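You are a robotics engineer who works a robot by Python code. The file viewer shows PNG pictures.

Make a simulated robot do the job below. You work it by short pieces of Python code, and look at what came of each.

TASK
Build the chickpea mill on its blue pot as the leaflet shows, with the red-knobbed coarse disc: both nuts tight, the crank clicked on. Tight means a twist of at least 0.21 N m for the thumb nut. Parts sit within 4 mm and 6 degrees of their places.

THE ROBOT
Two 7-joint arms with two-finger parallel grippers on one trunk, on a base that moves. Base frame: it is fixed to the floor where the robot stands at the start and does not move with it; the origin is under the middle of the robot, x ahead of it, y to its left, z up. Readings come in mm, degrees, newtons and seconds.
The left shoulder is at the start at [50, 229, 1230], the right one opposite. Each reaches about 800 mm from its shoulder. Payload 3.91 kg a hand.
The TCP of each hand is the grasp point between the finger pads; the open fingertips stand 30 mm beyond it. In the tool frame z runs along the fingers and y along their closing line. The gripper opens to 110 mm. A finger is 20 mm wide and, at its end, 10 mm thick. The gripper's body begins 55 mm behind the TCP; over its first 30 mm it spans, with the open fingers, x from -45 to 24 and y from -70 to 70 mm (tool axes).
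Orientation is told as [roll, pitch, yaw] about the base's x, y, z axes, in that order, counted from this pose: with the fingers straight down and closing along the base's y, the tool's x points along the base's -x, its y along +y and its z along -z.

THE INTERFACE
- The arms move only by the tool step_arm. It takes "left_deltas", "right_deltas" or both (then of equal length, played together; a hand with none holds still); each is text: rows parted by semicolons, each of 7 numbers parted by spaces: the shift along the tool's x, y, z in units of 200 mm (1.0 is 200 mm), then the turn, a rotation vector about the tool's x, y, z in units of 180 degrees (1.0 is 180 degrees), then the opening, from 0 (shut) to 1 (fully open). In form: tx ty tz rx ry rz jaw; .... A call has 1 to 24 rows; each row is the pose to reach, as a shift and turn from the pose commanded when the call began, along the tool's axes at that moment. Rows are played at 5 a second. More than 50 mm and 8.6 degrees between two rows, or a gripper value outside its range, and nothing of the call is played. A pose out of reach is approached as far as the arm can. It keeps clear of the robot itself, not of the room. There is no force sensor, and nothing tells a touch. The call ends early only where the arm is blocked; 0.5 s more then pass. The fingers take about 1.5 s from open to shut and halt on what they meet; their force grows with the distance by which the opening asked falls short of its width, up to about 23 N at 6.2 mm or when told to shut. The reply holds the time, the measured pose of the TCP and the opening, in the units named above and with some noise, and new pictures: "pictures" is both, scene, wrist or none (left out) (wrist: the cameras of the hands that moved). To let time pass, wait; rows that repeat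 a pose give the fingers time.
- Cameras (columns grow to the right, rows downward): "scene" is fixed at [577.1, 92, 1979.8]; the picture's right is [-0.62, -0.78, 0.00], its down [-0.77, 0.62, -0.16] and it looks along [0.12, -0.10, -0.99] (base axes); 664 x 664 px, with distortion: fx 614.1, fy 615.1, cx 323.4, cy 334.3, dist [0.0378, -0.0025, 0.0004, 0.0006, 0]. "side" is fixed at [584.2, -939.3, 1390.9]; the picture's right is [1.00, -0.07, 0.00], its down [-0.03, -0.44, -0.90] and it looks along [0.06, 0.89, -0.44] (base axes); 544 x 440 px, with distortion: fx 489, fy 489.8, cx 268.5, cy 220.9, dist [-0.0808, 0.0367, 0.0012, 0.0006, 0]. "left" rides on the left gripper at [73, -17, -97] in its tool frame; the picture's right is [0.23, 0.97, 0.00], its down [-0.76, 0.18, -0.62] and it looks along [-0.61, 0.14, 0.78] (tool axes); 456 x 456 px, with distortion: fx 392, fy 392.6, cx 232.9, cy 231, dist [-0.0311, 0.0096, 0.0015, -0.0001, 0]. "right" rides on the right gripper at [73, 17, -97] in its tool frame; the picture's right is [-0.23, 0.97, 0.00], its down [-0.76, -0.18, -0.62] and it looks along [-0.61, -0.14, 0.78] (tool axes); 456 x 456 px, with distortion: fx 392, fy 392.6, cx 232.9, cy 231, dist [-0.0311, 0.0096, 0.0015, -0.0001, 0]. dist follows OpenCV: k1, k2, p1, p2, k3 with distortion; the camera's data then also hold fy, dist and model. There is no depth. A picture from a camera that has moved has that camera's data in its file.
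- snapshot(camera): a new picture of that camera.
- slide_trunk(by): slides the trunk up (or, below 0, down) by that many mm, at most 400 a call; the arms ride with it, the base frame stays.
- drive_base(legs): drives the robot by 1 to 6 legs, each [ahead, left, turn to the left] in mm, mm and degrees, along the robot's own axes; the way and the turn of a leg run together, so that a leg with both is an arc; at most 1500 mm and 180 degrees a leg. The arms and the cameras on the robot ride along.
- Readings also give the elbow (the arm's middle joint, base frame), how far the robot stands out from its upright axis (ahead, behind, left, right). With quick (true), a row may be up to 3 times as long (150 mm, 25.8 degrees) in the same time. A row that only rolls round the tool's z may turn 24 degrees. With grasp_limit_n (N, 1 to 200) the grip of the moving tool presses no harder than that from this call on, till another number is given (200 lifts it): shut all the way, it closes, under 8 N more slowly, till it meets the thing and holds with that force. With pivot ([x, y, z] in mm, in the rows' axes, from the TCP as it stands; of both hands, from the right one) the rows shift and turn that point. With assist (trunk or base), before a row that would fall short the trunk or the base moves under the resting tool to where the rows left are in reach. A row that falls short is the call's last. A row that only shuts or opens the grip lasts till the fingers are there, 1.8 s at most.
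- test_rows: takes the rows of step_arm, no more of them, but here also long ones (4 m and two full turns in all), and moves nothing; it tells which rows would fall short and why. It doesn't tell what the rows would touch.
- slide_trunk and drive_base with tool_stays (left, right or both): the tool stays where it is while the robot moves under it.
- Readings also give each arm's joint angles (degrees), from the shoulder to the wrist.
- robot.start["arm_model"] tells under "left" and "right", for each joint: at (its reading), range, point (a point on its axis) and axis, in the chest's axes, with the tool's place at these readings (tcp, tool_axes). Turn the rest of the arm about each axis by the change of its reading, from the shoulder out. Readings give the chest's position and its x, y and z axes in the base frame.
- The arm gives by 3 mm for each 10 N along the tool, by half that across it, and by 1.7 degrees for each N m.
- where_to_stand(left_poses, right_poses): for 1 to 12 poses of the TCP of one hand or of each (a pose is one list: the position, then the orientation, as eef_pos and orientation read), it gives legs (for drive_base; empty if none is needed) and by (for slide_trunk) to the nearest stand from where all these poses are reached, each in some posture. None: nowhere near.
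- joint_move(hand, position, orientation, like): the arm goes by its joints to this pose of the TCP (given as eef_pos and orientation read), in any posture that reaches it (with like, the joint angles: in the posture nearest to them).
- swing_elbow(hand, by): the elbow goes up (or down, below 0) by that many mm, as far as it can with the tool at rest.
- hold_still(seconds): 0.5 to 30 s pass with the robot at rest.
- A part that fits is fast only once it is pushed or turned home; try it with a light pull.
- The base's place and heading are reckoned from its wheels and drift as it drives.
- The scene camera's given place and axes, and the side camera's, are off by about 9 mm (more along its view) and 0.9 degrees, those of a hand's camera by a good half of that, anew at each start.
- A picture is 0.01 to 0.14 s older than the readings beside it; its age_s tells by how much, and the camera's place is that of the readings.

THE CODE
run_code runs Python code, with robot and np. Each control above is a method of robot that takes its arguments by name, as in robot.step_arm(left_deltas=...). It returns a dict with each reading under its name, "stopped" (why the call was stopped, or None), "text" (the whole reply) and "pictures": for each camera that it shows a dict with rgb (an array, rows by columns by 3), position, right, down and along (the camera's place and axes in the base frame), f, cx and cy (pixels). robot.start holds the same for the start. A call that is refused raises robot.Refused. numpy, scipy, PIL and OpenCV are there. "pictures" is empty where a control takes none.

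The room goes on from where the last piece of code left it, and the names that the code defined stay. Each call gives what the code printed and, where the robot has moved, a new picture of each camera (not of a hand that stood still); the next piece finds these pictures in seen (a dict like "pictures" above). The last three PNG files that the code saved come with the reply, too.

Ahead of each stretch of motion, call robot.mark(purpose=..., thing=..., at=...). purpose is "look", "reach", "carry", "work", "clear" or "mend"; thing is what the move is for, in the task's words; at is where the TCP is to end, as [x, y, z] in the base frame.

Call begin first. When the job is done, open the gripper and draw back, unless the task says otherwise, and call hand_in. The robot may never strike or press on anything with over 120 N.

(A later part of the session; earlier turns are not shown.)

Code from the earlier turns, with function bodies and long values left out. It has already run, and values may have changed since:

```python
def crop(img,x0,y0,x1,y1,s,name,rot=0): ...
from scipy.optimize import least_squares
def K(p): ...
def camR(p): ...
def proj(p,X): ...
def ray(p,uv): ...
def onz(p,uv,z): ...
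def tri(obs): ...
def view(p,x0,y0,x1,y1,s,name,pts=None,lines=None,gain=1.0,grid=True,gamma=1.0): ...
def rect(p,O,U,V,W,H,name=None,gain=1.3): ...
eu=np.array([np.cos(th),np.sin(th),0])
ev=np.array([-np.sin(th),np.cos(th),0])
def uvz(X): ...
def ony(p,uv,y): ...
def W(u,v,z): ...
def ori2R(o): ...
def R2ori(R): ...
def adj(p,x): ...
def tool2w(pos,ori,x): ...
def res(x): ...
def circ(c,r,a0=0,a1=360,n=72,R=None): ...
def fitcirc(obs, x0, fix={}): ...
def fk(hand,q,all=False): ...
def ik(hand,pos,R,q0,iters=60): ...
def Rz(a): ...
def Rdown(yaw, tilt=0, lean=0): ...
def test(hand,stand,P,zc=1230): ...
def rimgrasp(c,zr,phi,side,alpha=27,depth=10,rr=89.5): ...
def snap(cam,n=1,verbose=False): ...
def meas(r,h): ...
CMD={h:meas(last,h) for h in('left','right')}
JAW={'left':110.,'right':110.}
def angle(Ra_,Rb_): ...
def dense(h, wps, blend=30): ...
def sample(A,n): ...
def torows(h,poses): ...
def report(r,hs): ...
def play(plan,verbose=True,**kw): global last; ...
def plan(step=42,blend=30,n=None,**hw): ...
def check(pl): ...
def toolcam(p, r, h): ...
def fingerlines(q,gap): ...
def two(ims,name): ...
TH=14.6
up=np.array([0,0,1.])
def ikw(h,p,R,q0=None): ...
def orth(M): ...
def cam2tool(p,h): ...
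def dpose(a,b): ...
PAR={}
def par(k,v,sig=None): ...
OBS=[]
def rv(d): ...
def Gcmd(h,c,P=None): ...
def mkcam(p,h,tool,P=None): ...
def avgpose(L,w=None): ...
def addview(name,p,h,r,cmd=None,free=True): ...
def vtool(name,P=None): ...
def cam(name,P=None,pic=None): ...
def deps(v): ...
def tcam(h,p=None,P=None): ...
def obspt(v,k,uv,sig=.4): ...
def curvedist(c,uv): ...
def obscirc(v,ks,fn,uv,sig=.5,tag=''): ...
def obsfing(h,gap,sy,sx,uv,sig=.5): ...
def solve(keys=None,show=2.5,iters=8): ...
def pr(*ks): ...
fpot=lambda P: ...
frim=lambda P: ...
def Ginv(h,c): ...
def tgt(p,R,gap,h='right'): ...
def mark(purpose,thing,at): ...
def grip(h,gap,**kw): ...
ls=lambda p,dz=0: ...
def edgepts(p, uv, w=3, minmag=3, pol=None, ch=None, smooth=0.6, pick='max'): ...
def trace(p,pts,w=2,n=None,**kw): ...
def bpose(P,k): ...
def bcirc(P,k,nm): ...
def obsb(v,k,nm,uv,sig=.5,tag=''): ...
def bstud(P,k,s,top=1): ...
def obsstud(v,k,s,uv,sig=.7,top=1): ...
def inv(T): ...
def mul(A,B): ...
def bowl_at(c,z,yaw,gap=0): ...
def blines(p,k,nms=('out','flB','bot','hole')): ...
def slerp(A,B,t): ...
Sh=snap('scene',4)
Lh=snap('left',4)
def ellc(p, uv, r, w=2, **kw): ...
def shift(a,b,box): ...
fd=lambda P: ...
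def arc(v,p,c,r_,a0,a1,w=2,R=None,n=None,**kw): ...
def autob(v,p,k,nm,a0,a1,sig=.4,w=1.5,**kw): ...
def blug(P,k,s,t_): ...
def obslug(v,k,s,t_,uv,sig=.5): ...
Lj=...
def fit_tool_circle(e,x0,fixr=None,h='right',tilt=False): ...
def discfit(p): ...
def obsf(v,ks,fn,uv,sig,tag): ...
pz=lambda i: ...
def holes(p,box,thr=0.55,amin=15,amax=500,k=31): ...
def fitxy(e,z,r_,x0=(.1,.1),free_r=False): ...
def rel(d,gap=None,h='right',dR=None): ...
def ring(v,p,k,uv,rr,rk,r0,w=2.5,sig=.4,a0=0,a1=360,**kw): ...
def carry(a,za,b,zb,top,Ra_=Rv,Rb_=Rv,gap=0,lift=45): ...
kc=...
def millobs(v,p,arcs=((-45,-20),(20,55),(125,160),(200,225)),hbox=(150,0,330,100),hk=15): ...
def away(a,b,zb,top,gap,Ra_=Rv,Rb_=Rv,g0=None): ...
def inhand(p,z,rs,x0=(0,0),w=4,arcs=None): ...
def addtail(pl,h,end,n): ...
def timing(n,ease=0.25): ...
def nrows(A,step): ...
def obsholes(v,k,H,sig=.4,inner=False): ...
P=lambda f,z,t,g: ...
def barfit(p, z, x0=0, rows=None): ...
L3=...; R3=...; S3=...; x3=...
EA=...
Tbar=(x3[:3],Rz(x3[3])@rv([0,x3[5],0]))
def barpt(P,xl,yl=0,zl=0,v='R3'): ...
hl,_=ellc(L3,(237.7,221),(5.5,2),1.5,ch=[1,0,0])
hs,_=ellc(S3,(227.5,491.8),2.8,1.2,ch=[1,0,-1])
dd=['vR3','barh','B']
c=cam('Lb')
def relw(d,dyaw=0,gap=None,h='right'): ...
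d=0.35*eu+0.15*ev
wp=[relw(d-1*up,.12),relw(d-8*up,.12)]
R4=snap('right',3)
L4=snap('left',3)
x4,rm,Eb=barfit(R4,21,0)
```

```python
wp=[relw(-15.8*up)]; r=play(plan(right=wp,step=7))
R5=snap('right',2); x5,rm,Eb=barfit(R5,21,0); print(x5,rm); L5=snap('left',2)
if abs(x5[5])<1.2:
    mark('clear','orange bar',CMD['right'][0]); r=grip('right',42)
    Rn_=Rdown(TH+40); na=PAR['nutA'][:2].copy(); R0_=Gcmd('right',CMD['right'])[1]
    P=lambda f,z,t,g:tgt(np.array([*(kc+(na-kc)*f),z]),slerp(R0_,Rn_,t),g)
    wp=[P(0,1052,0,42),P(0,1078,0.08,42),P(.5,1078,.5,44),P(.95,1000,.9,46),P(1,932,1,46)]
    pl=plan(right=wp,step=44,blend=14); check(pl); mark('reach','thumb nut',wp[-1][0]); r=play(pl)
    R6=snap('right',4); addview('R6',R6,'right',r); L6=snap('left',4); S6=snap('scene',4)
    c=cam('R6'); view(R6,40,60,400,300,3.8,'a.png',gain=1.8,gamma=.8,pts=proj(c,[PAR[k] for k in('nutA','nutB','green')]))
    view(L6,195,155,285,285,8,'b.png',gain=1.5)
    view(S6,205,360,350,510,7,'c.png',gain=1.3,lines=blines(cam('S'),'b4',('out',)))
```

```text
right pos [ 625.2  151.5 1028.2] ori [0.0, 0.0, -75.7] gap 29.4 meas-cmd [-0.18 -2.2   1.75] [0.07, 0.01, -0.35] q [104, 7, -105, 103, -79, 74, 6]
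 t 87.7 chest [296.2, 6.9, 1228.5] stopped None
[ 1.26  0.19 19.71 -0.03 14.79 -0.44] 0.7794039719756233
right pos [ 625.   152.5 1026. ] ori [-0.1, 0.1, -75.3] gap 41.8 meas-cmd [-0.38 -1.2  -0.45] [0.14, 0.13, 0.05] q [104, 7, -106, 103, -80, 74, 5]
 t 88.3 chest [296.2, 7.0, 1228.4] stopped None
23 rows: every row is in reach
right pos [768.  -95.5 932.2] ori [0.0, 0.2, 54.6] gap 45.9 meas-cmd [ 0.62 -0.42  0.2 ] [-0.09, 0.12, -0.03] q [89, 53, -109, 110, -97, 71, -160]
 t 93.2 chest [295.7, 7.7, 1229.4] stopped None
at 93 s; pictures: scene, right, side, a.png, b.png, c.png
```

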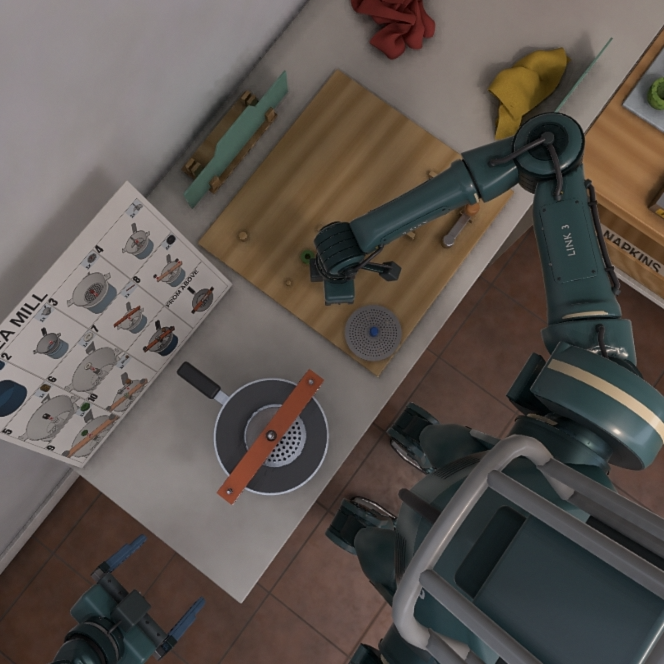

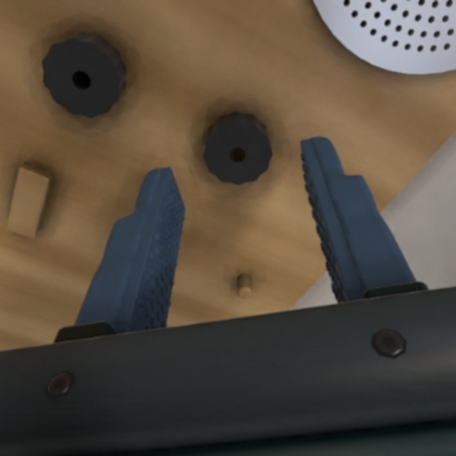

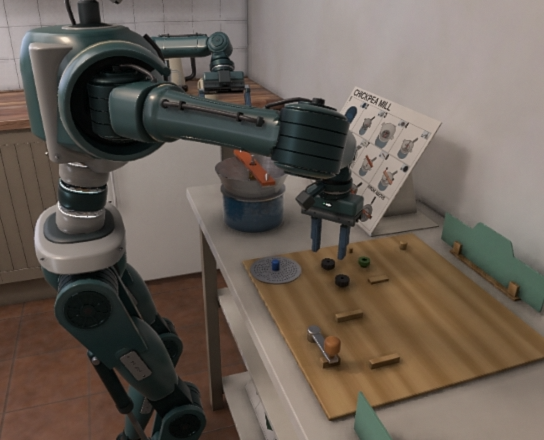

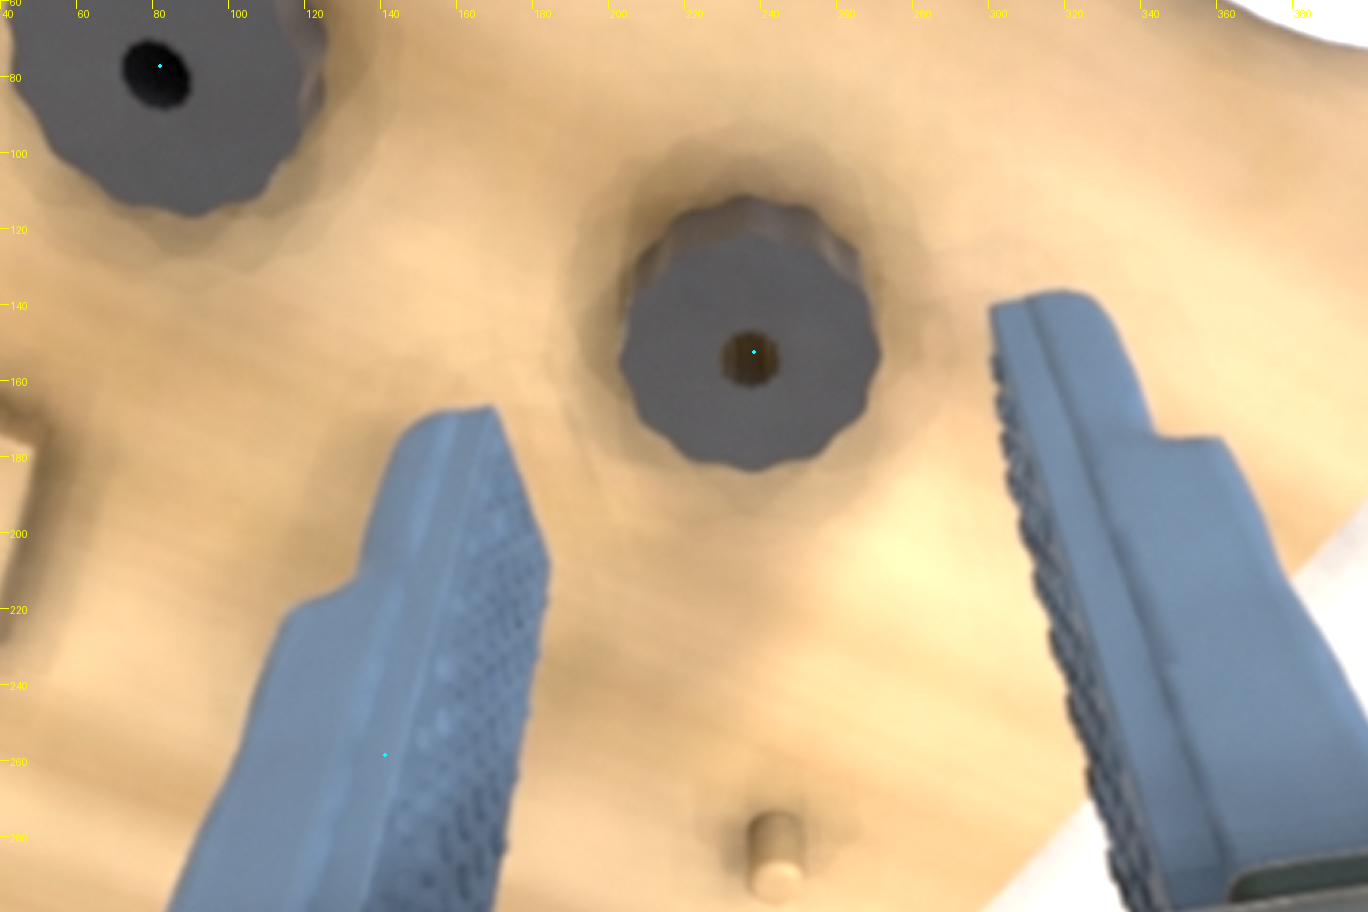

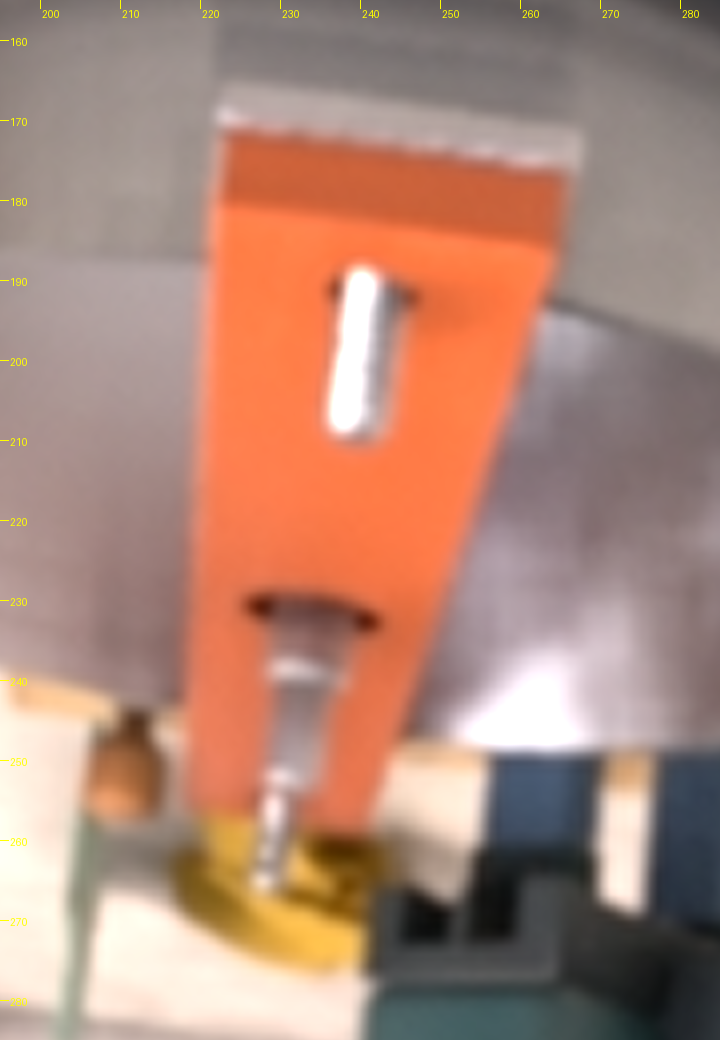

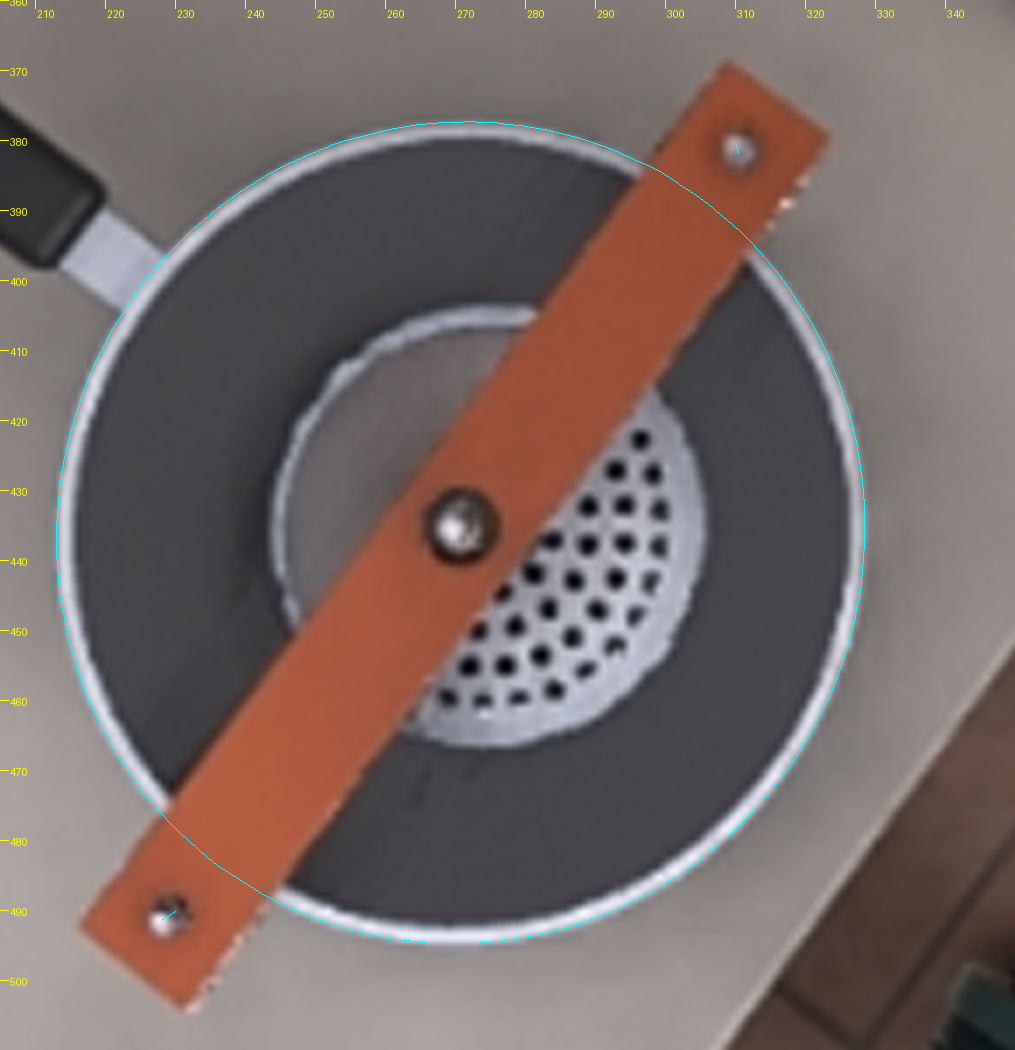

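```python
ring('R6',R6,'nutA',(237.3,154.4),(7.9,7.4),'rni',3.2,w=2,minmag=1); ring('R6',R6,'nutB',(81.2,79.6),(9,9.2),'rni',3.2,w=2.5,minmag=1)
solve(show=3.6); pr('nutA','nutB','rni','heright','vR6'); print(dpose(vtool('R6'),Gcmd('right',CMD['right'])))
lob=onz(cam('R6'),[(272,153),(202.5,155),(238,184.2),(255,180.5),(220.5,181.3),(267.5,169),(207.5,170)],PAR['nutA'][2])-PAR['nutA']
print('lobes',np.linalg.norm(lob,axis=1),(np.degrees(np.arctan2(lob[:,1],lob[:,0]))-(TH+40))%30)
na=PAR['nutA'][:2].copy(); g=np.array([*na,902.5])
mark('reach','thumb nut',g); r=play(plan(right=[tgt(g,Rn_,38)],step=11))
r=grip('right',0); R7=snap('right',3)
def nutfit(p,z=19.2,w=3):
    q=tcam('right'); e=edgepts(p,proj(q,circ([0,0,z],PAR['rni'][0],n=33)),w,minmag=.8)
    return (*fitxy(e,z,PAR['rni'][0]),e)
nx,rm,e=nutfit(R7); print(nx,rm)
view(R7,170,120,310,250,6,'a.png',gain=2,gamma=.8,pts=e)
sL=bstud(PAR,'b4',-1); print(sL,ikw('right',[*sL[:2],1050],Rdown(TH+75)))
```

```text
cost 308.9 its 8
nutA [767.29, -95.32, 883.51] +- [0.25, 0.24, 0.46]
nutB [783.31, -158.59, 883.51] +- [0.28, 0.24, 0.46]
rni [3.24] +- [0.04]
heright [0.22, -2.97, -1.21, -0.0, 0.41, -0.64] +- [0.22, 0.14, 0.32, 0.04, 0.06, 0.05]
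vR6 [-0.64, -0.16, -0.28, 0.04, -0.04, -0.0] +- [0.23, 0.23, 0.33, 0.07, 0.07, 0.07]
([-0.45, 0.08, -0.14], [-0.04, 0.11, -0.02])
lobes [14.31 14.39 14.22 14.57 14.64 14.49 14.51] [20.49 18.28 19.16 19.59 18.16 19.9  17.35]
right pos [766.8 -95.6 903.4] ori [0.1, 0.2, 54.6] gap 38.3 meas-cmd [-0.8  -0.54  0.91] [-0.04, 0.21, -0.03] q [86, 52, -110, 107, -100, 68, -160]
 t 94.3 chest [295.7, 7.6, 1229.4] stopped None
right pos [766.8 -95.6 903.4] ori [0.1, 0.2, 54.6] gap 26.6 meas-cmd [-0.8  -0.54  0.91] [-0.04, 0.21, -0.03] q [86, 52, -110, 107, -100, 68, -160]
 t 95.1 chest [295.6, 7.6, 1229.4] stopped None
[-0.1  -0.03] 0.27
[ 598.77  254.61 1020.19] (array([ 100.,  -11.,  -98.,   81.,  -79.,   82., -162.]), np.float64(0.0), np.float64(0.0), array([ 671.,  -35., 1278.]))
at 95 s; pictures: scene, right, side, a.png
```

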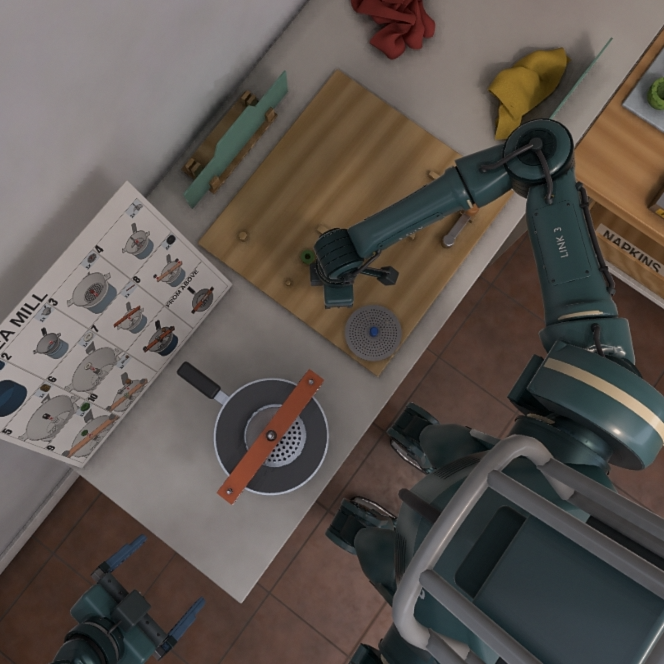

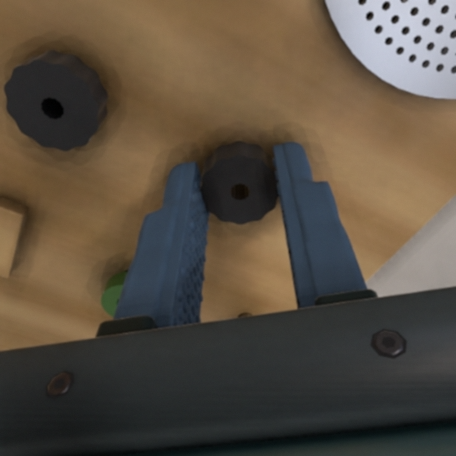

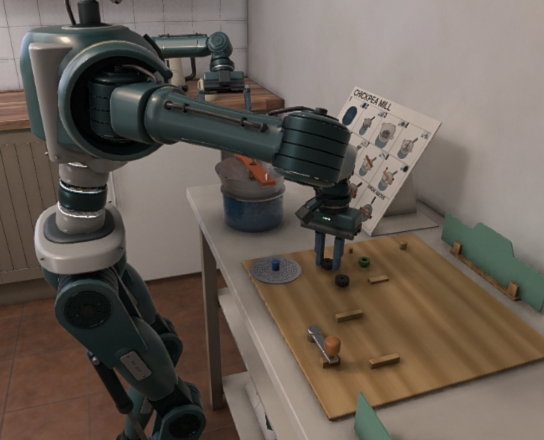

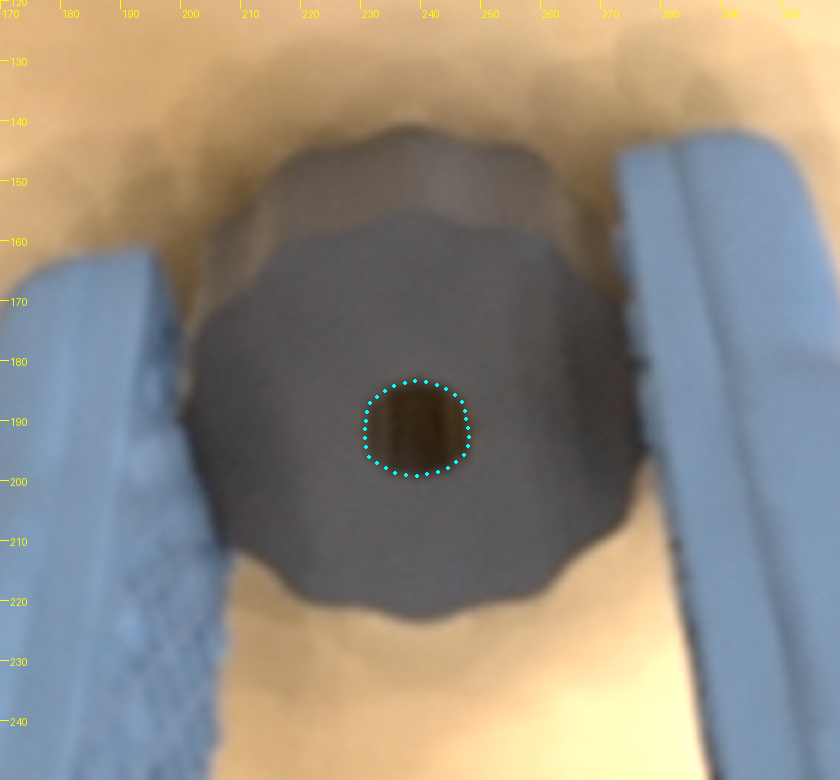

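```python
Y0=TH+75; Rs0=Rdown(Y0); tc=sL[:2]-(Rs0@np.r_[nx,0])[:2]
wp=carry(na,902.5,tc,1059,1086,Rn_,Rs0,lift=55); wp[1]=tgt(np.array([*(na+(tc-na)*.17),1052.]),slerp(Rn_,Rs0,.2),0); wp[2]=tgt(np.array([*(na+(tc-na)*.45),1086.]),slerp(Rn_,Rs0,.5),0)
pl=plan(right=wp,step=37,blend=16); check(pl); mark('carry','thumb nut',wp[-1][0]); r=play(pl)
R8=snap('right',4); addview('R8',R8,'right',r); L8=snap('left',4)
print(nutfit(R8)[:2])
c=cam('R8'); view(R8,100,0,380,260,5,'a.png',gain=1.5,pts=proj(c,[bstud(PAR,'b4',-1,t) for t in(1/3,1)]))
view(L8,205,165,275,255,12,'b.png',gain=1.8,gamma=.8)
```

```text
20 rows: every row is in reach
right pos [ 598.3  253.6 1061. ] ori [0.2, 0.0, 89.8] gap 26.6 meas-cmd [-0.52 -1.25  2.45] [0.07, 0.21, 0.17] q [99, -11, -96, 81, -80, 84, -162]
 t 99.5 chest [297.2, 6.9, 1228.2] stopped None
(array([-0.09,  0.01]), 0.12)
at 100 s; pictures: scene, right, side, a.png, b.png
```

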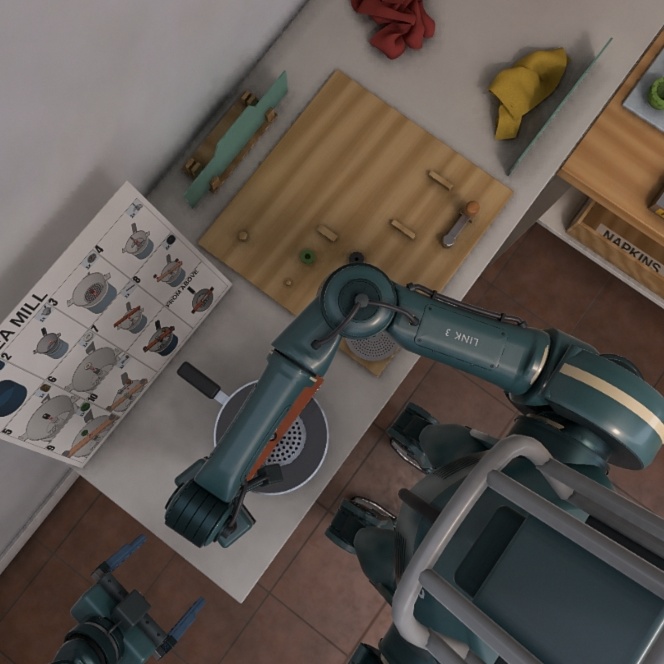

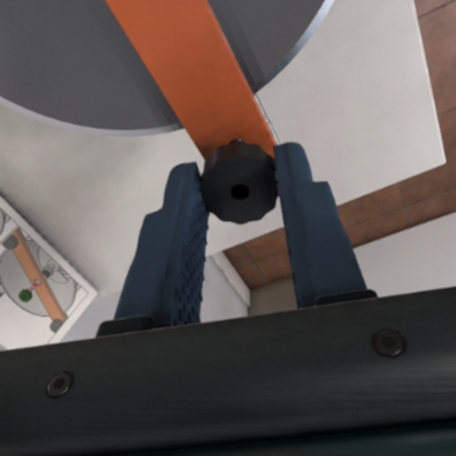

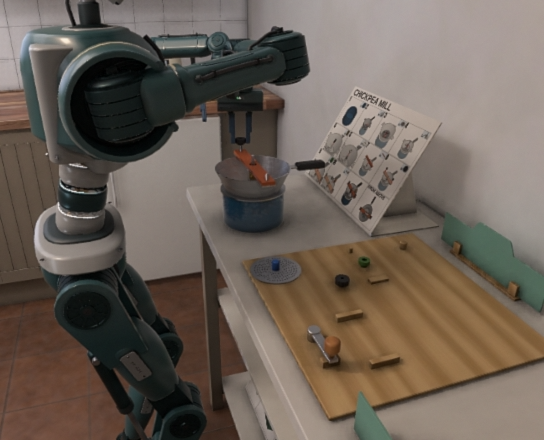

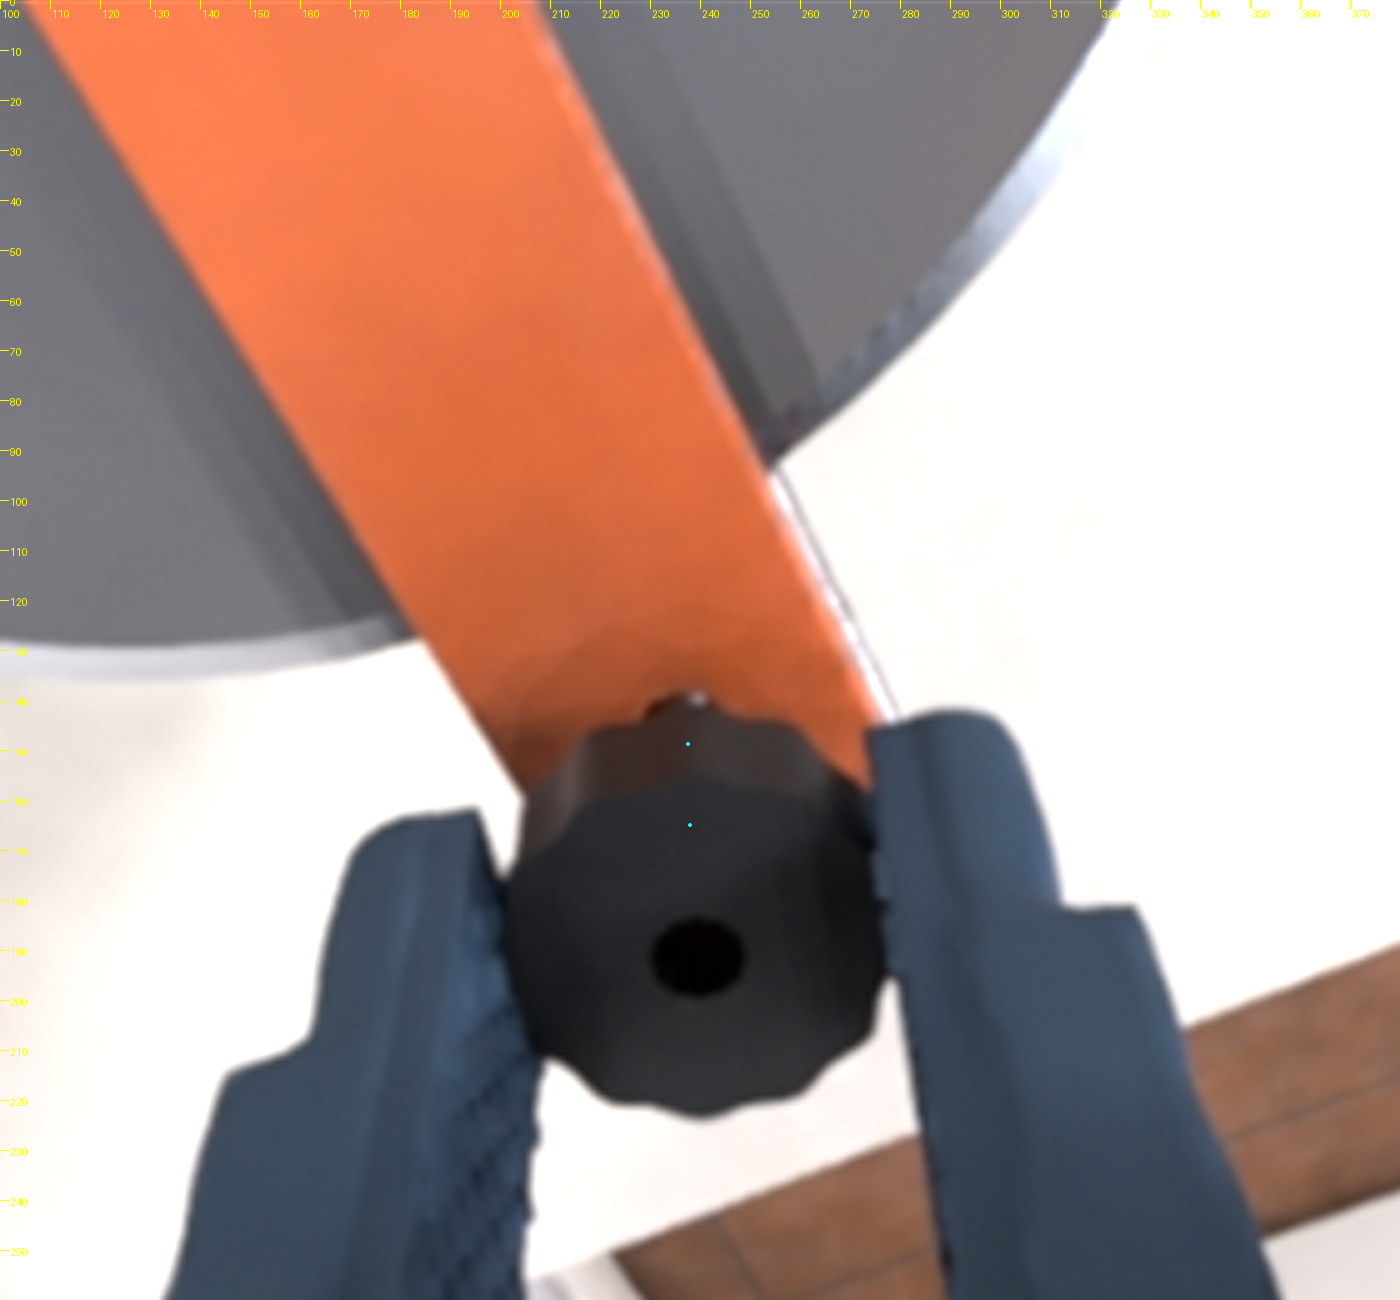

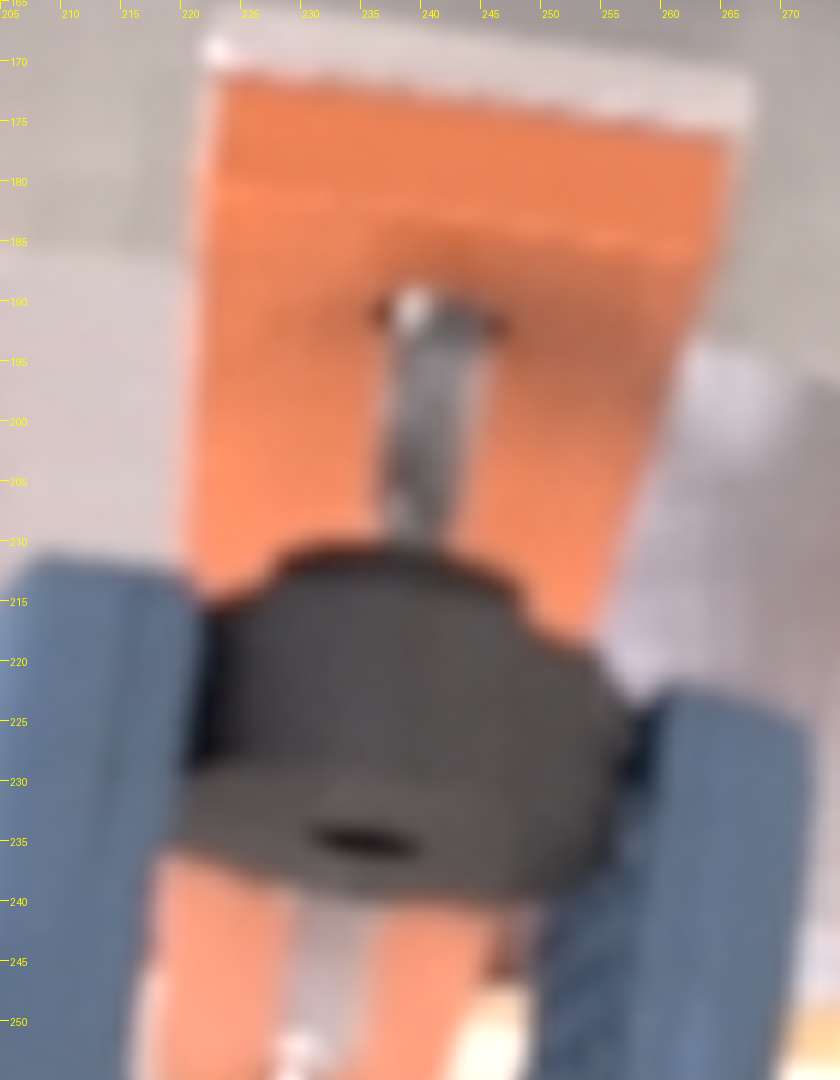

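```python
par('bar',[624.8,153.9,1005.8,-75.48],[1,1,.7,.6]); 
def barw(P,xl,yl=0): return P['bar'][:3]+np.array([xl,yl,0.])@Rz(P['bar'][3]).T
def obsbaredge(v,p,x0,x1,sig=.5,sides=(-1,1),hw=14.9):
    out=[]
    for s in sides:
        xs=np.linspace(x0,x1,16); e=edgepts(p,proj(cam(v),[barw(PAR,a,s*hw) for a in xs]),3,ch=[.7,-.3,-.4],minmag=2); out.append(e)
        if len(e): OBS.append((v+':baredge',deps(v)+['bar'],lambda P,s=s,e=e:curvedist(proj(cam(v,P),[barw(P,a,s*hw) for a in np.linspace(-130,130,100)]),e)/(sig*1.4)))
    return out
obsbaredge('S',S6,-115,115,.25)
hc,_=ellc(S6,(270.9,435.1),5.5,1.5,ch=[1,0,-.5]); obsf('S',['bar'],lambda P:barw(P,0),hc,.25,'barC')
obsf('Lb',['bar'],lambda P:barw(P,0),(234.1,231.5),.4,'barC2'); obsf('Lb',['bar','B'],lambda P:barw(P,-P['B'][11]),(241.7,191.6),.3,'barL2')
solve(show=3.6); pr('bar')
E=[autob('R8',R8,'b4','in',a,b,.4,w=2.5,pick='near') for a,b in((135,165),(195,225))]+[autob('R8',R8,'b4','out',a,b,.5,w=2.5,pick='near') for a,b in((135,165),(195,225))]+obsbaredge('R8',R8,-95,-45,.5)
hn,_=ellc(L8,(235.2,235),(4.5,1.6),1.2,minmag=.8); print(hn)
nutw=lambda P,v,z:mul(vtool(v,P),(np.r_[nx,z],np.eye(3)))[0]
obsf('Lb',['vR8'],lambda P:nutw(P,'R8',19.1),hn,.4,'nut')
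OBS[:]=[o for o in OBS if len(np.atleast_1d(o[2](PAR)))>0]
solve(show=3.6); pr('b4','vR8'); print(dpose(vtool('R8'),Gcmd('right',CMD['right'])))
dn=bstud(PAR,'b4',-1)-nutw(PAR,'R8',34.7); print('stud top - nut bottom (u,v,z)',uvz(dn))
view(R8,0,0,380,260,3,'a.png',gain=1.2,pts=np.vstack(E))
```

```text
cost 316.3 its 8
bar [624.6, 153.46, 1006.81, -75.59] +- [0.23, 0.37, 0.34, 0.08]
[235.39 235.2 ]
cost 353.5 its 8
  big d1z [-4.1]
b4 [625.01, 153.77, 998.39, 0.03, 0.02, -75.46] +- [0.17, 0.16, 0.26, 0.06, 0.06, 0.1]
vR8 [0.18, 0.8, -1.04, 0.05, -0.01, -0.09] +- [0.21, 0.22, 0.25, 0.07, 0.07, 0.06]
([-0.11, 0.3, -0.09], [0.01, 0.11, 0.03])
stud top - nut bottom (u,v,z) [ 0.22 -0.64 -4.49]
at 100 s; pictures: a.png
```

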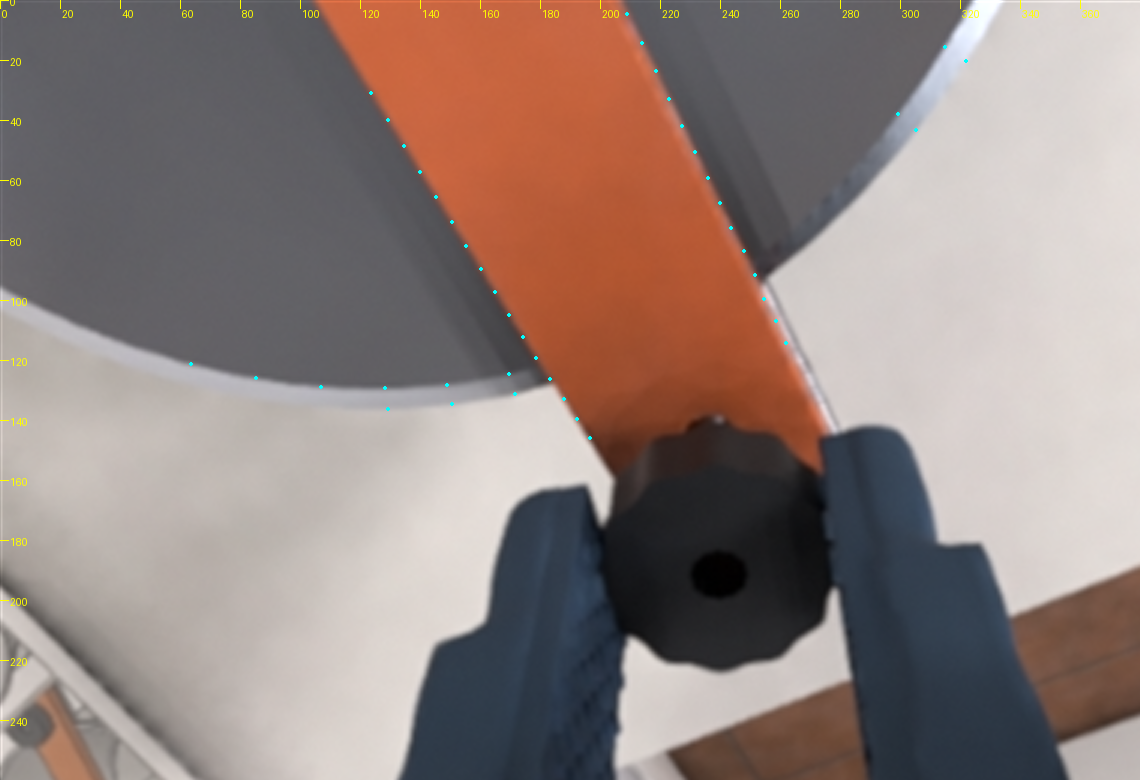

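```python
def nutL(p,guess):
    hn,_=ellc(p,guess,(4.5,1.6),1.6,minmag=.8); return hn
def zfromL(uv,xy):
    # height and sideways offset of a point on the upright line through xy, from the left camera
    c=cam('Lb'); f=lambda x:proj(c,np.array([*xy,0])+x[0]*eu+x[1]*up)[0]-uv
    return least_squares(f,[0.1,1030.]).x
d=0.2*eu-0.5*ev
wp=[relw(d-1.5*up),relw(d-6.5*up)]; mark('work','thumb nut',wp[-1][0]); r=play(plan(right=wp,n=5,blend=1))
R9=snap('right',2); L9=snap('left',3)
sL=bstud(PAR,'b4',-1); print('before',zfromL(hn,sL[:2]))
hn2=nutL(L9,hn+(1,-8)); print('after',zfromL(hn2,sL[:2]),'in hand',nutfit(R9)[:2],'lug shift',shift(L8,L9,(215,160,275,180)))
view(L9,205,165,275,255,10,'b.png',gain=1.8,gamma=.8,pts=[hn2])
```

```text
right pos [ 598.8  253.4 1053.3] ori [0.2, 0.0, 89.9] gap 26.6 meas-cmd [-0.34 -1.02  1.25] [0.07, 0.21, 0.27] q [99, -10, -96, 82, -80, 84, -162]
 t 100.8 chest [297.2, 6.8, 1228.2] stopped None
before [  -0.48 1039.84]
after [  -0.36 1033.39] in hand (array([-0.09,  0.01]), 0.14) lug shift ([-0.20000000298023224, -0.09000000357627869], 0.97)
at 101 s; pictures: scene, right, side, b.png
```

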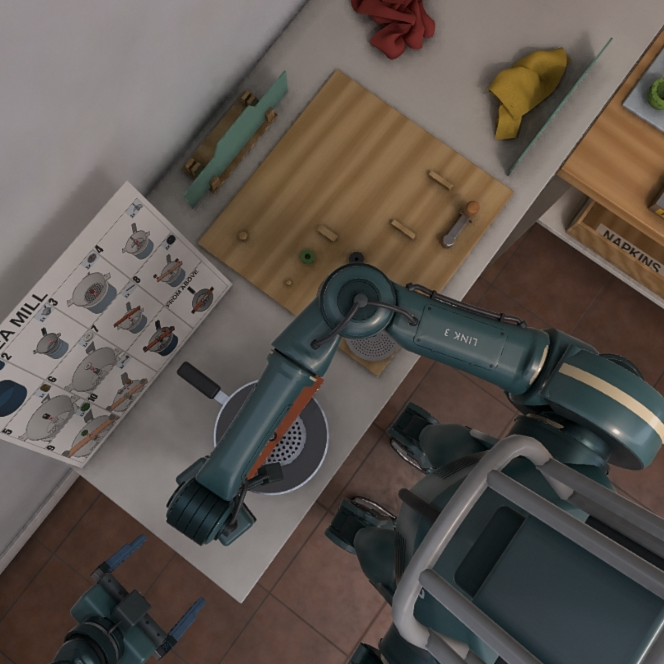

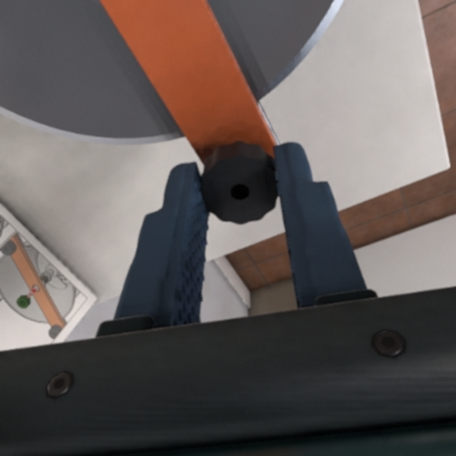

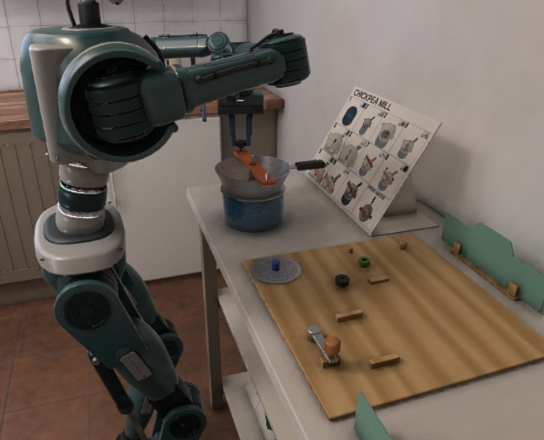

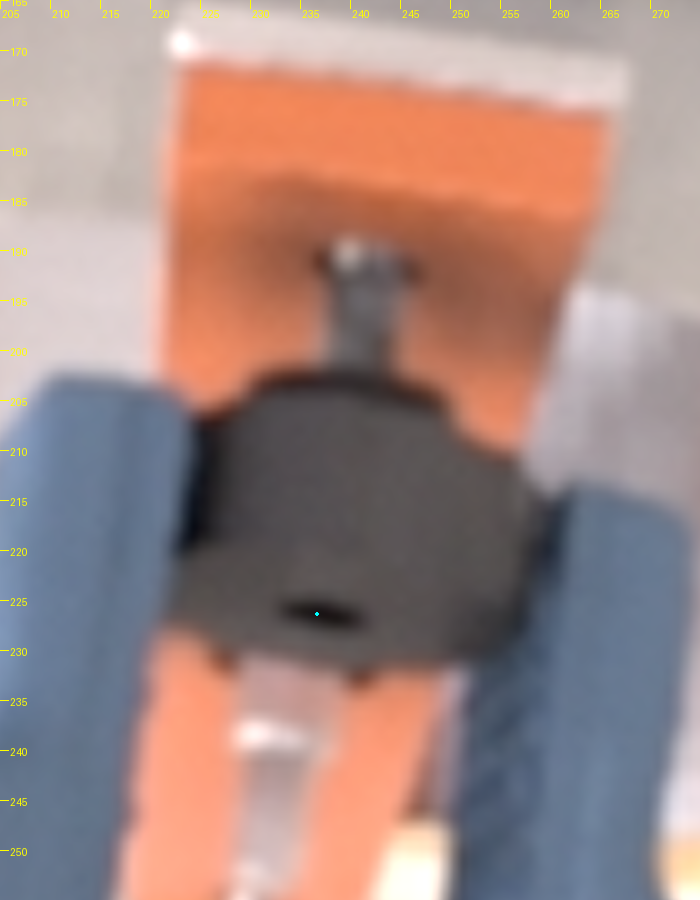

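```python
zoff=CMD['right'][0][2]-zfromL(hn2,sL[:2])[1]; hcur=hn2; print(zoff)
mark('work','thumb nut',CMD['right'][0]-8*up)
for i in range(4):
    r=play(plan(right=[relw(-2.6*up)],n=2),verbose=False)
    Lx=snap('left',2); hcur=nutL(Lx,hcur+(.3,-2.2)); z=zfromL(hcur,sL[:2]); lag=z[1]-(CMD['right'][0][2]-zoff)
    print(i,z,'lag',round(lag,2),'reading',r['right_eef_pos'],'lug',shift(L8,Lx,(215,160,275,178)))
    if lag>0.7: break
view(Lx,205,165,275,255,10,'b.png',gain=1.8,gamma=.8,pts=[hcur])
```

```text
18.65839354476543
0 [   0.25 1030.86] lag 0.07 reading [599.3, 251.9, 1050.6] lug ([-0.1599999964237213, -0.07999999821186066], 0.981)
1 [   0.12 1028.53] lag 0.34 reading [598.3, 254.0, 1046.7] lug ([-0.23000000417232513, 0.10999999940395355], 0.95)
2 [   0.   1026.78] lag 1.19 reading [598.8, 253.8, 1045.9] lug ([-0.2800000011920929, -0.019999999552965164], 0.949)
at 103 s; pictures: scene, right, side, b.png
```

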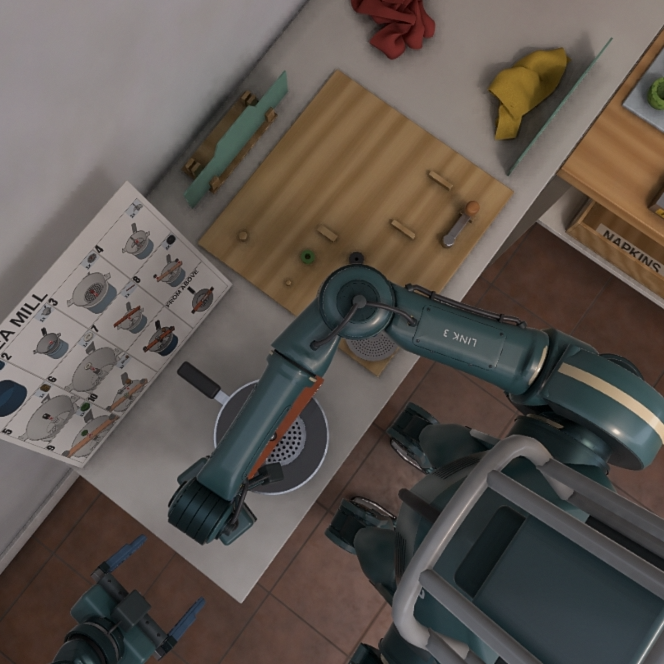

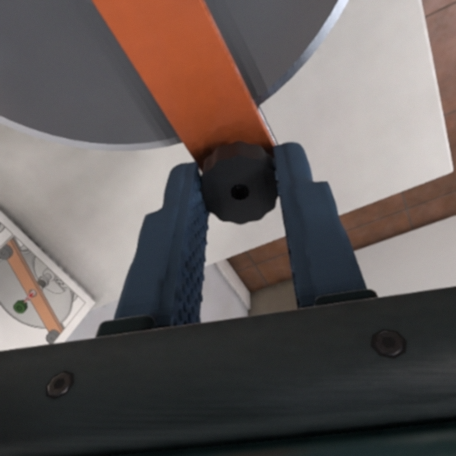

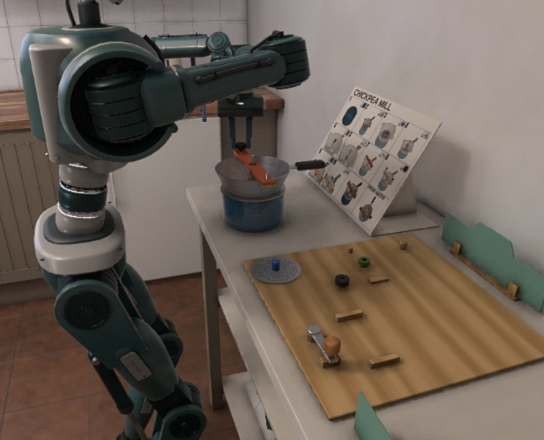

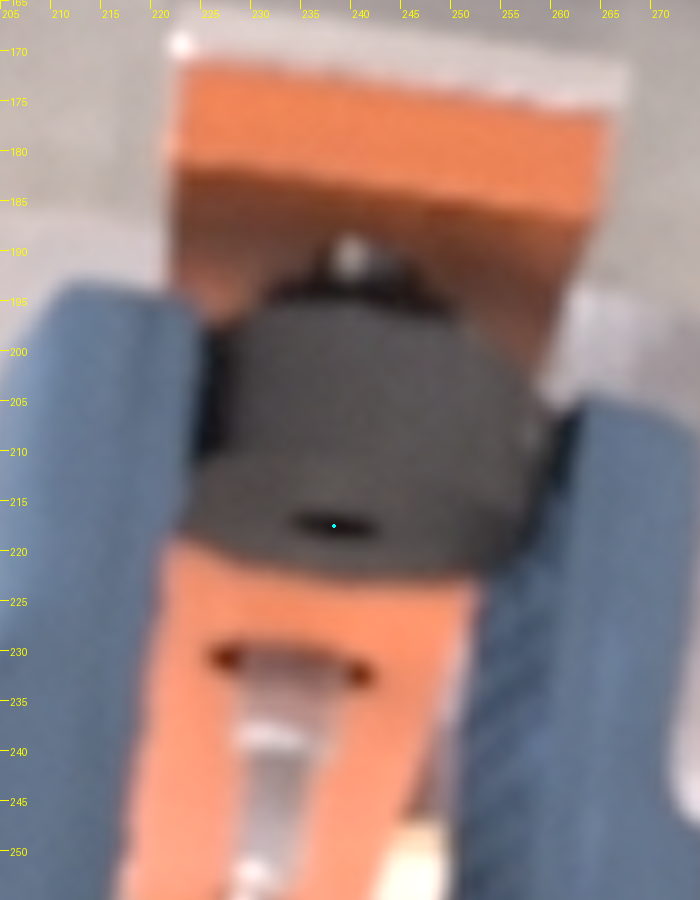

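```python
def turn(deg,dz=0,gap=None,step=20,gaps=None,ease=True,h='right',**kw):
    # deg>0: clockwise seen from above
    n=max(1,int(np.ceil(abs(deg)/step))+(1 if ease and abs(deg)>2*step else 0)); w=np.ones(n)
    if ease and abs(deg)>2*step: w[0]=w[-1]=.5
    s=np.cumsum(w)/w.sum(); p0,R0_=CMD[h]; g0=JAW[h]; g1=g0 if gap is None else gap
    P=[(p0+R0_[:,2]*dz*t,R0_@Rz(deg*t),g1 if gaps is None else gaps(t)) for t in s]
    return play({h:P},**kw)
mark('work','thumb nut',CMD['right'][0]-1*up)
try: r=turn(320,1.0)
except robot.Refused as e: print('refused',e); r=turn(320,0)
Lx=snap('left',3); Rx=snap('right',3)
two([view(Lx,205,165,275,255,9,None,gain=1.8,gamma=.8),view(Rx,170,120,310,250,5.5,None,gain=2,gamma=.8)],'a.png')
print('lug',shift(L8,Lx,(215,160,275,178)))
```

```text
right pos [ 599.   254.2 1044.4] ori [0.0, 0.0, 129.6] gap 26.6 meas-cmd [-0.14 -0.22  1.15] [0.07, 0.01, -0.03] q [120, -18, -119, 82, -52, 62, 149]
 t 106.4 chest [296.5, 7.1, 1231.1] stopped None
lug ([0.25999999046325684, 0.009999999776482582], 0.964)
at 106 s; pictures: scene, right, side, a.png
```

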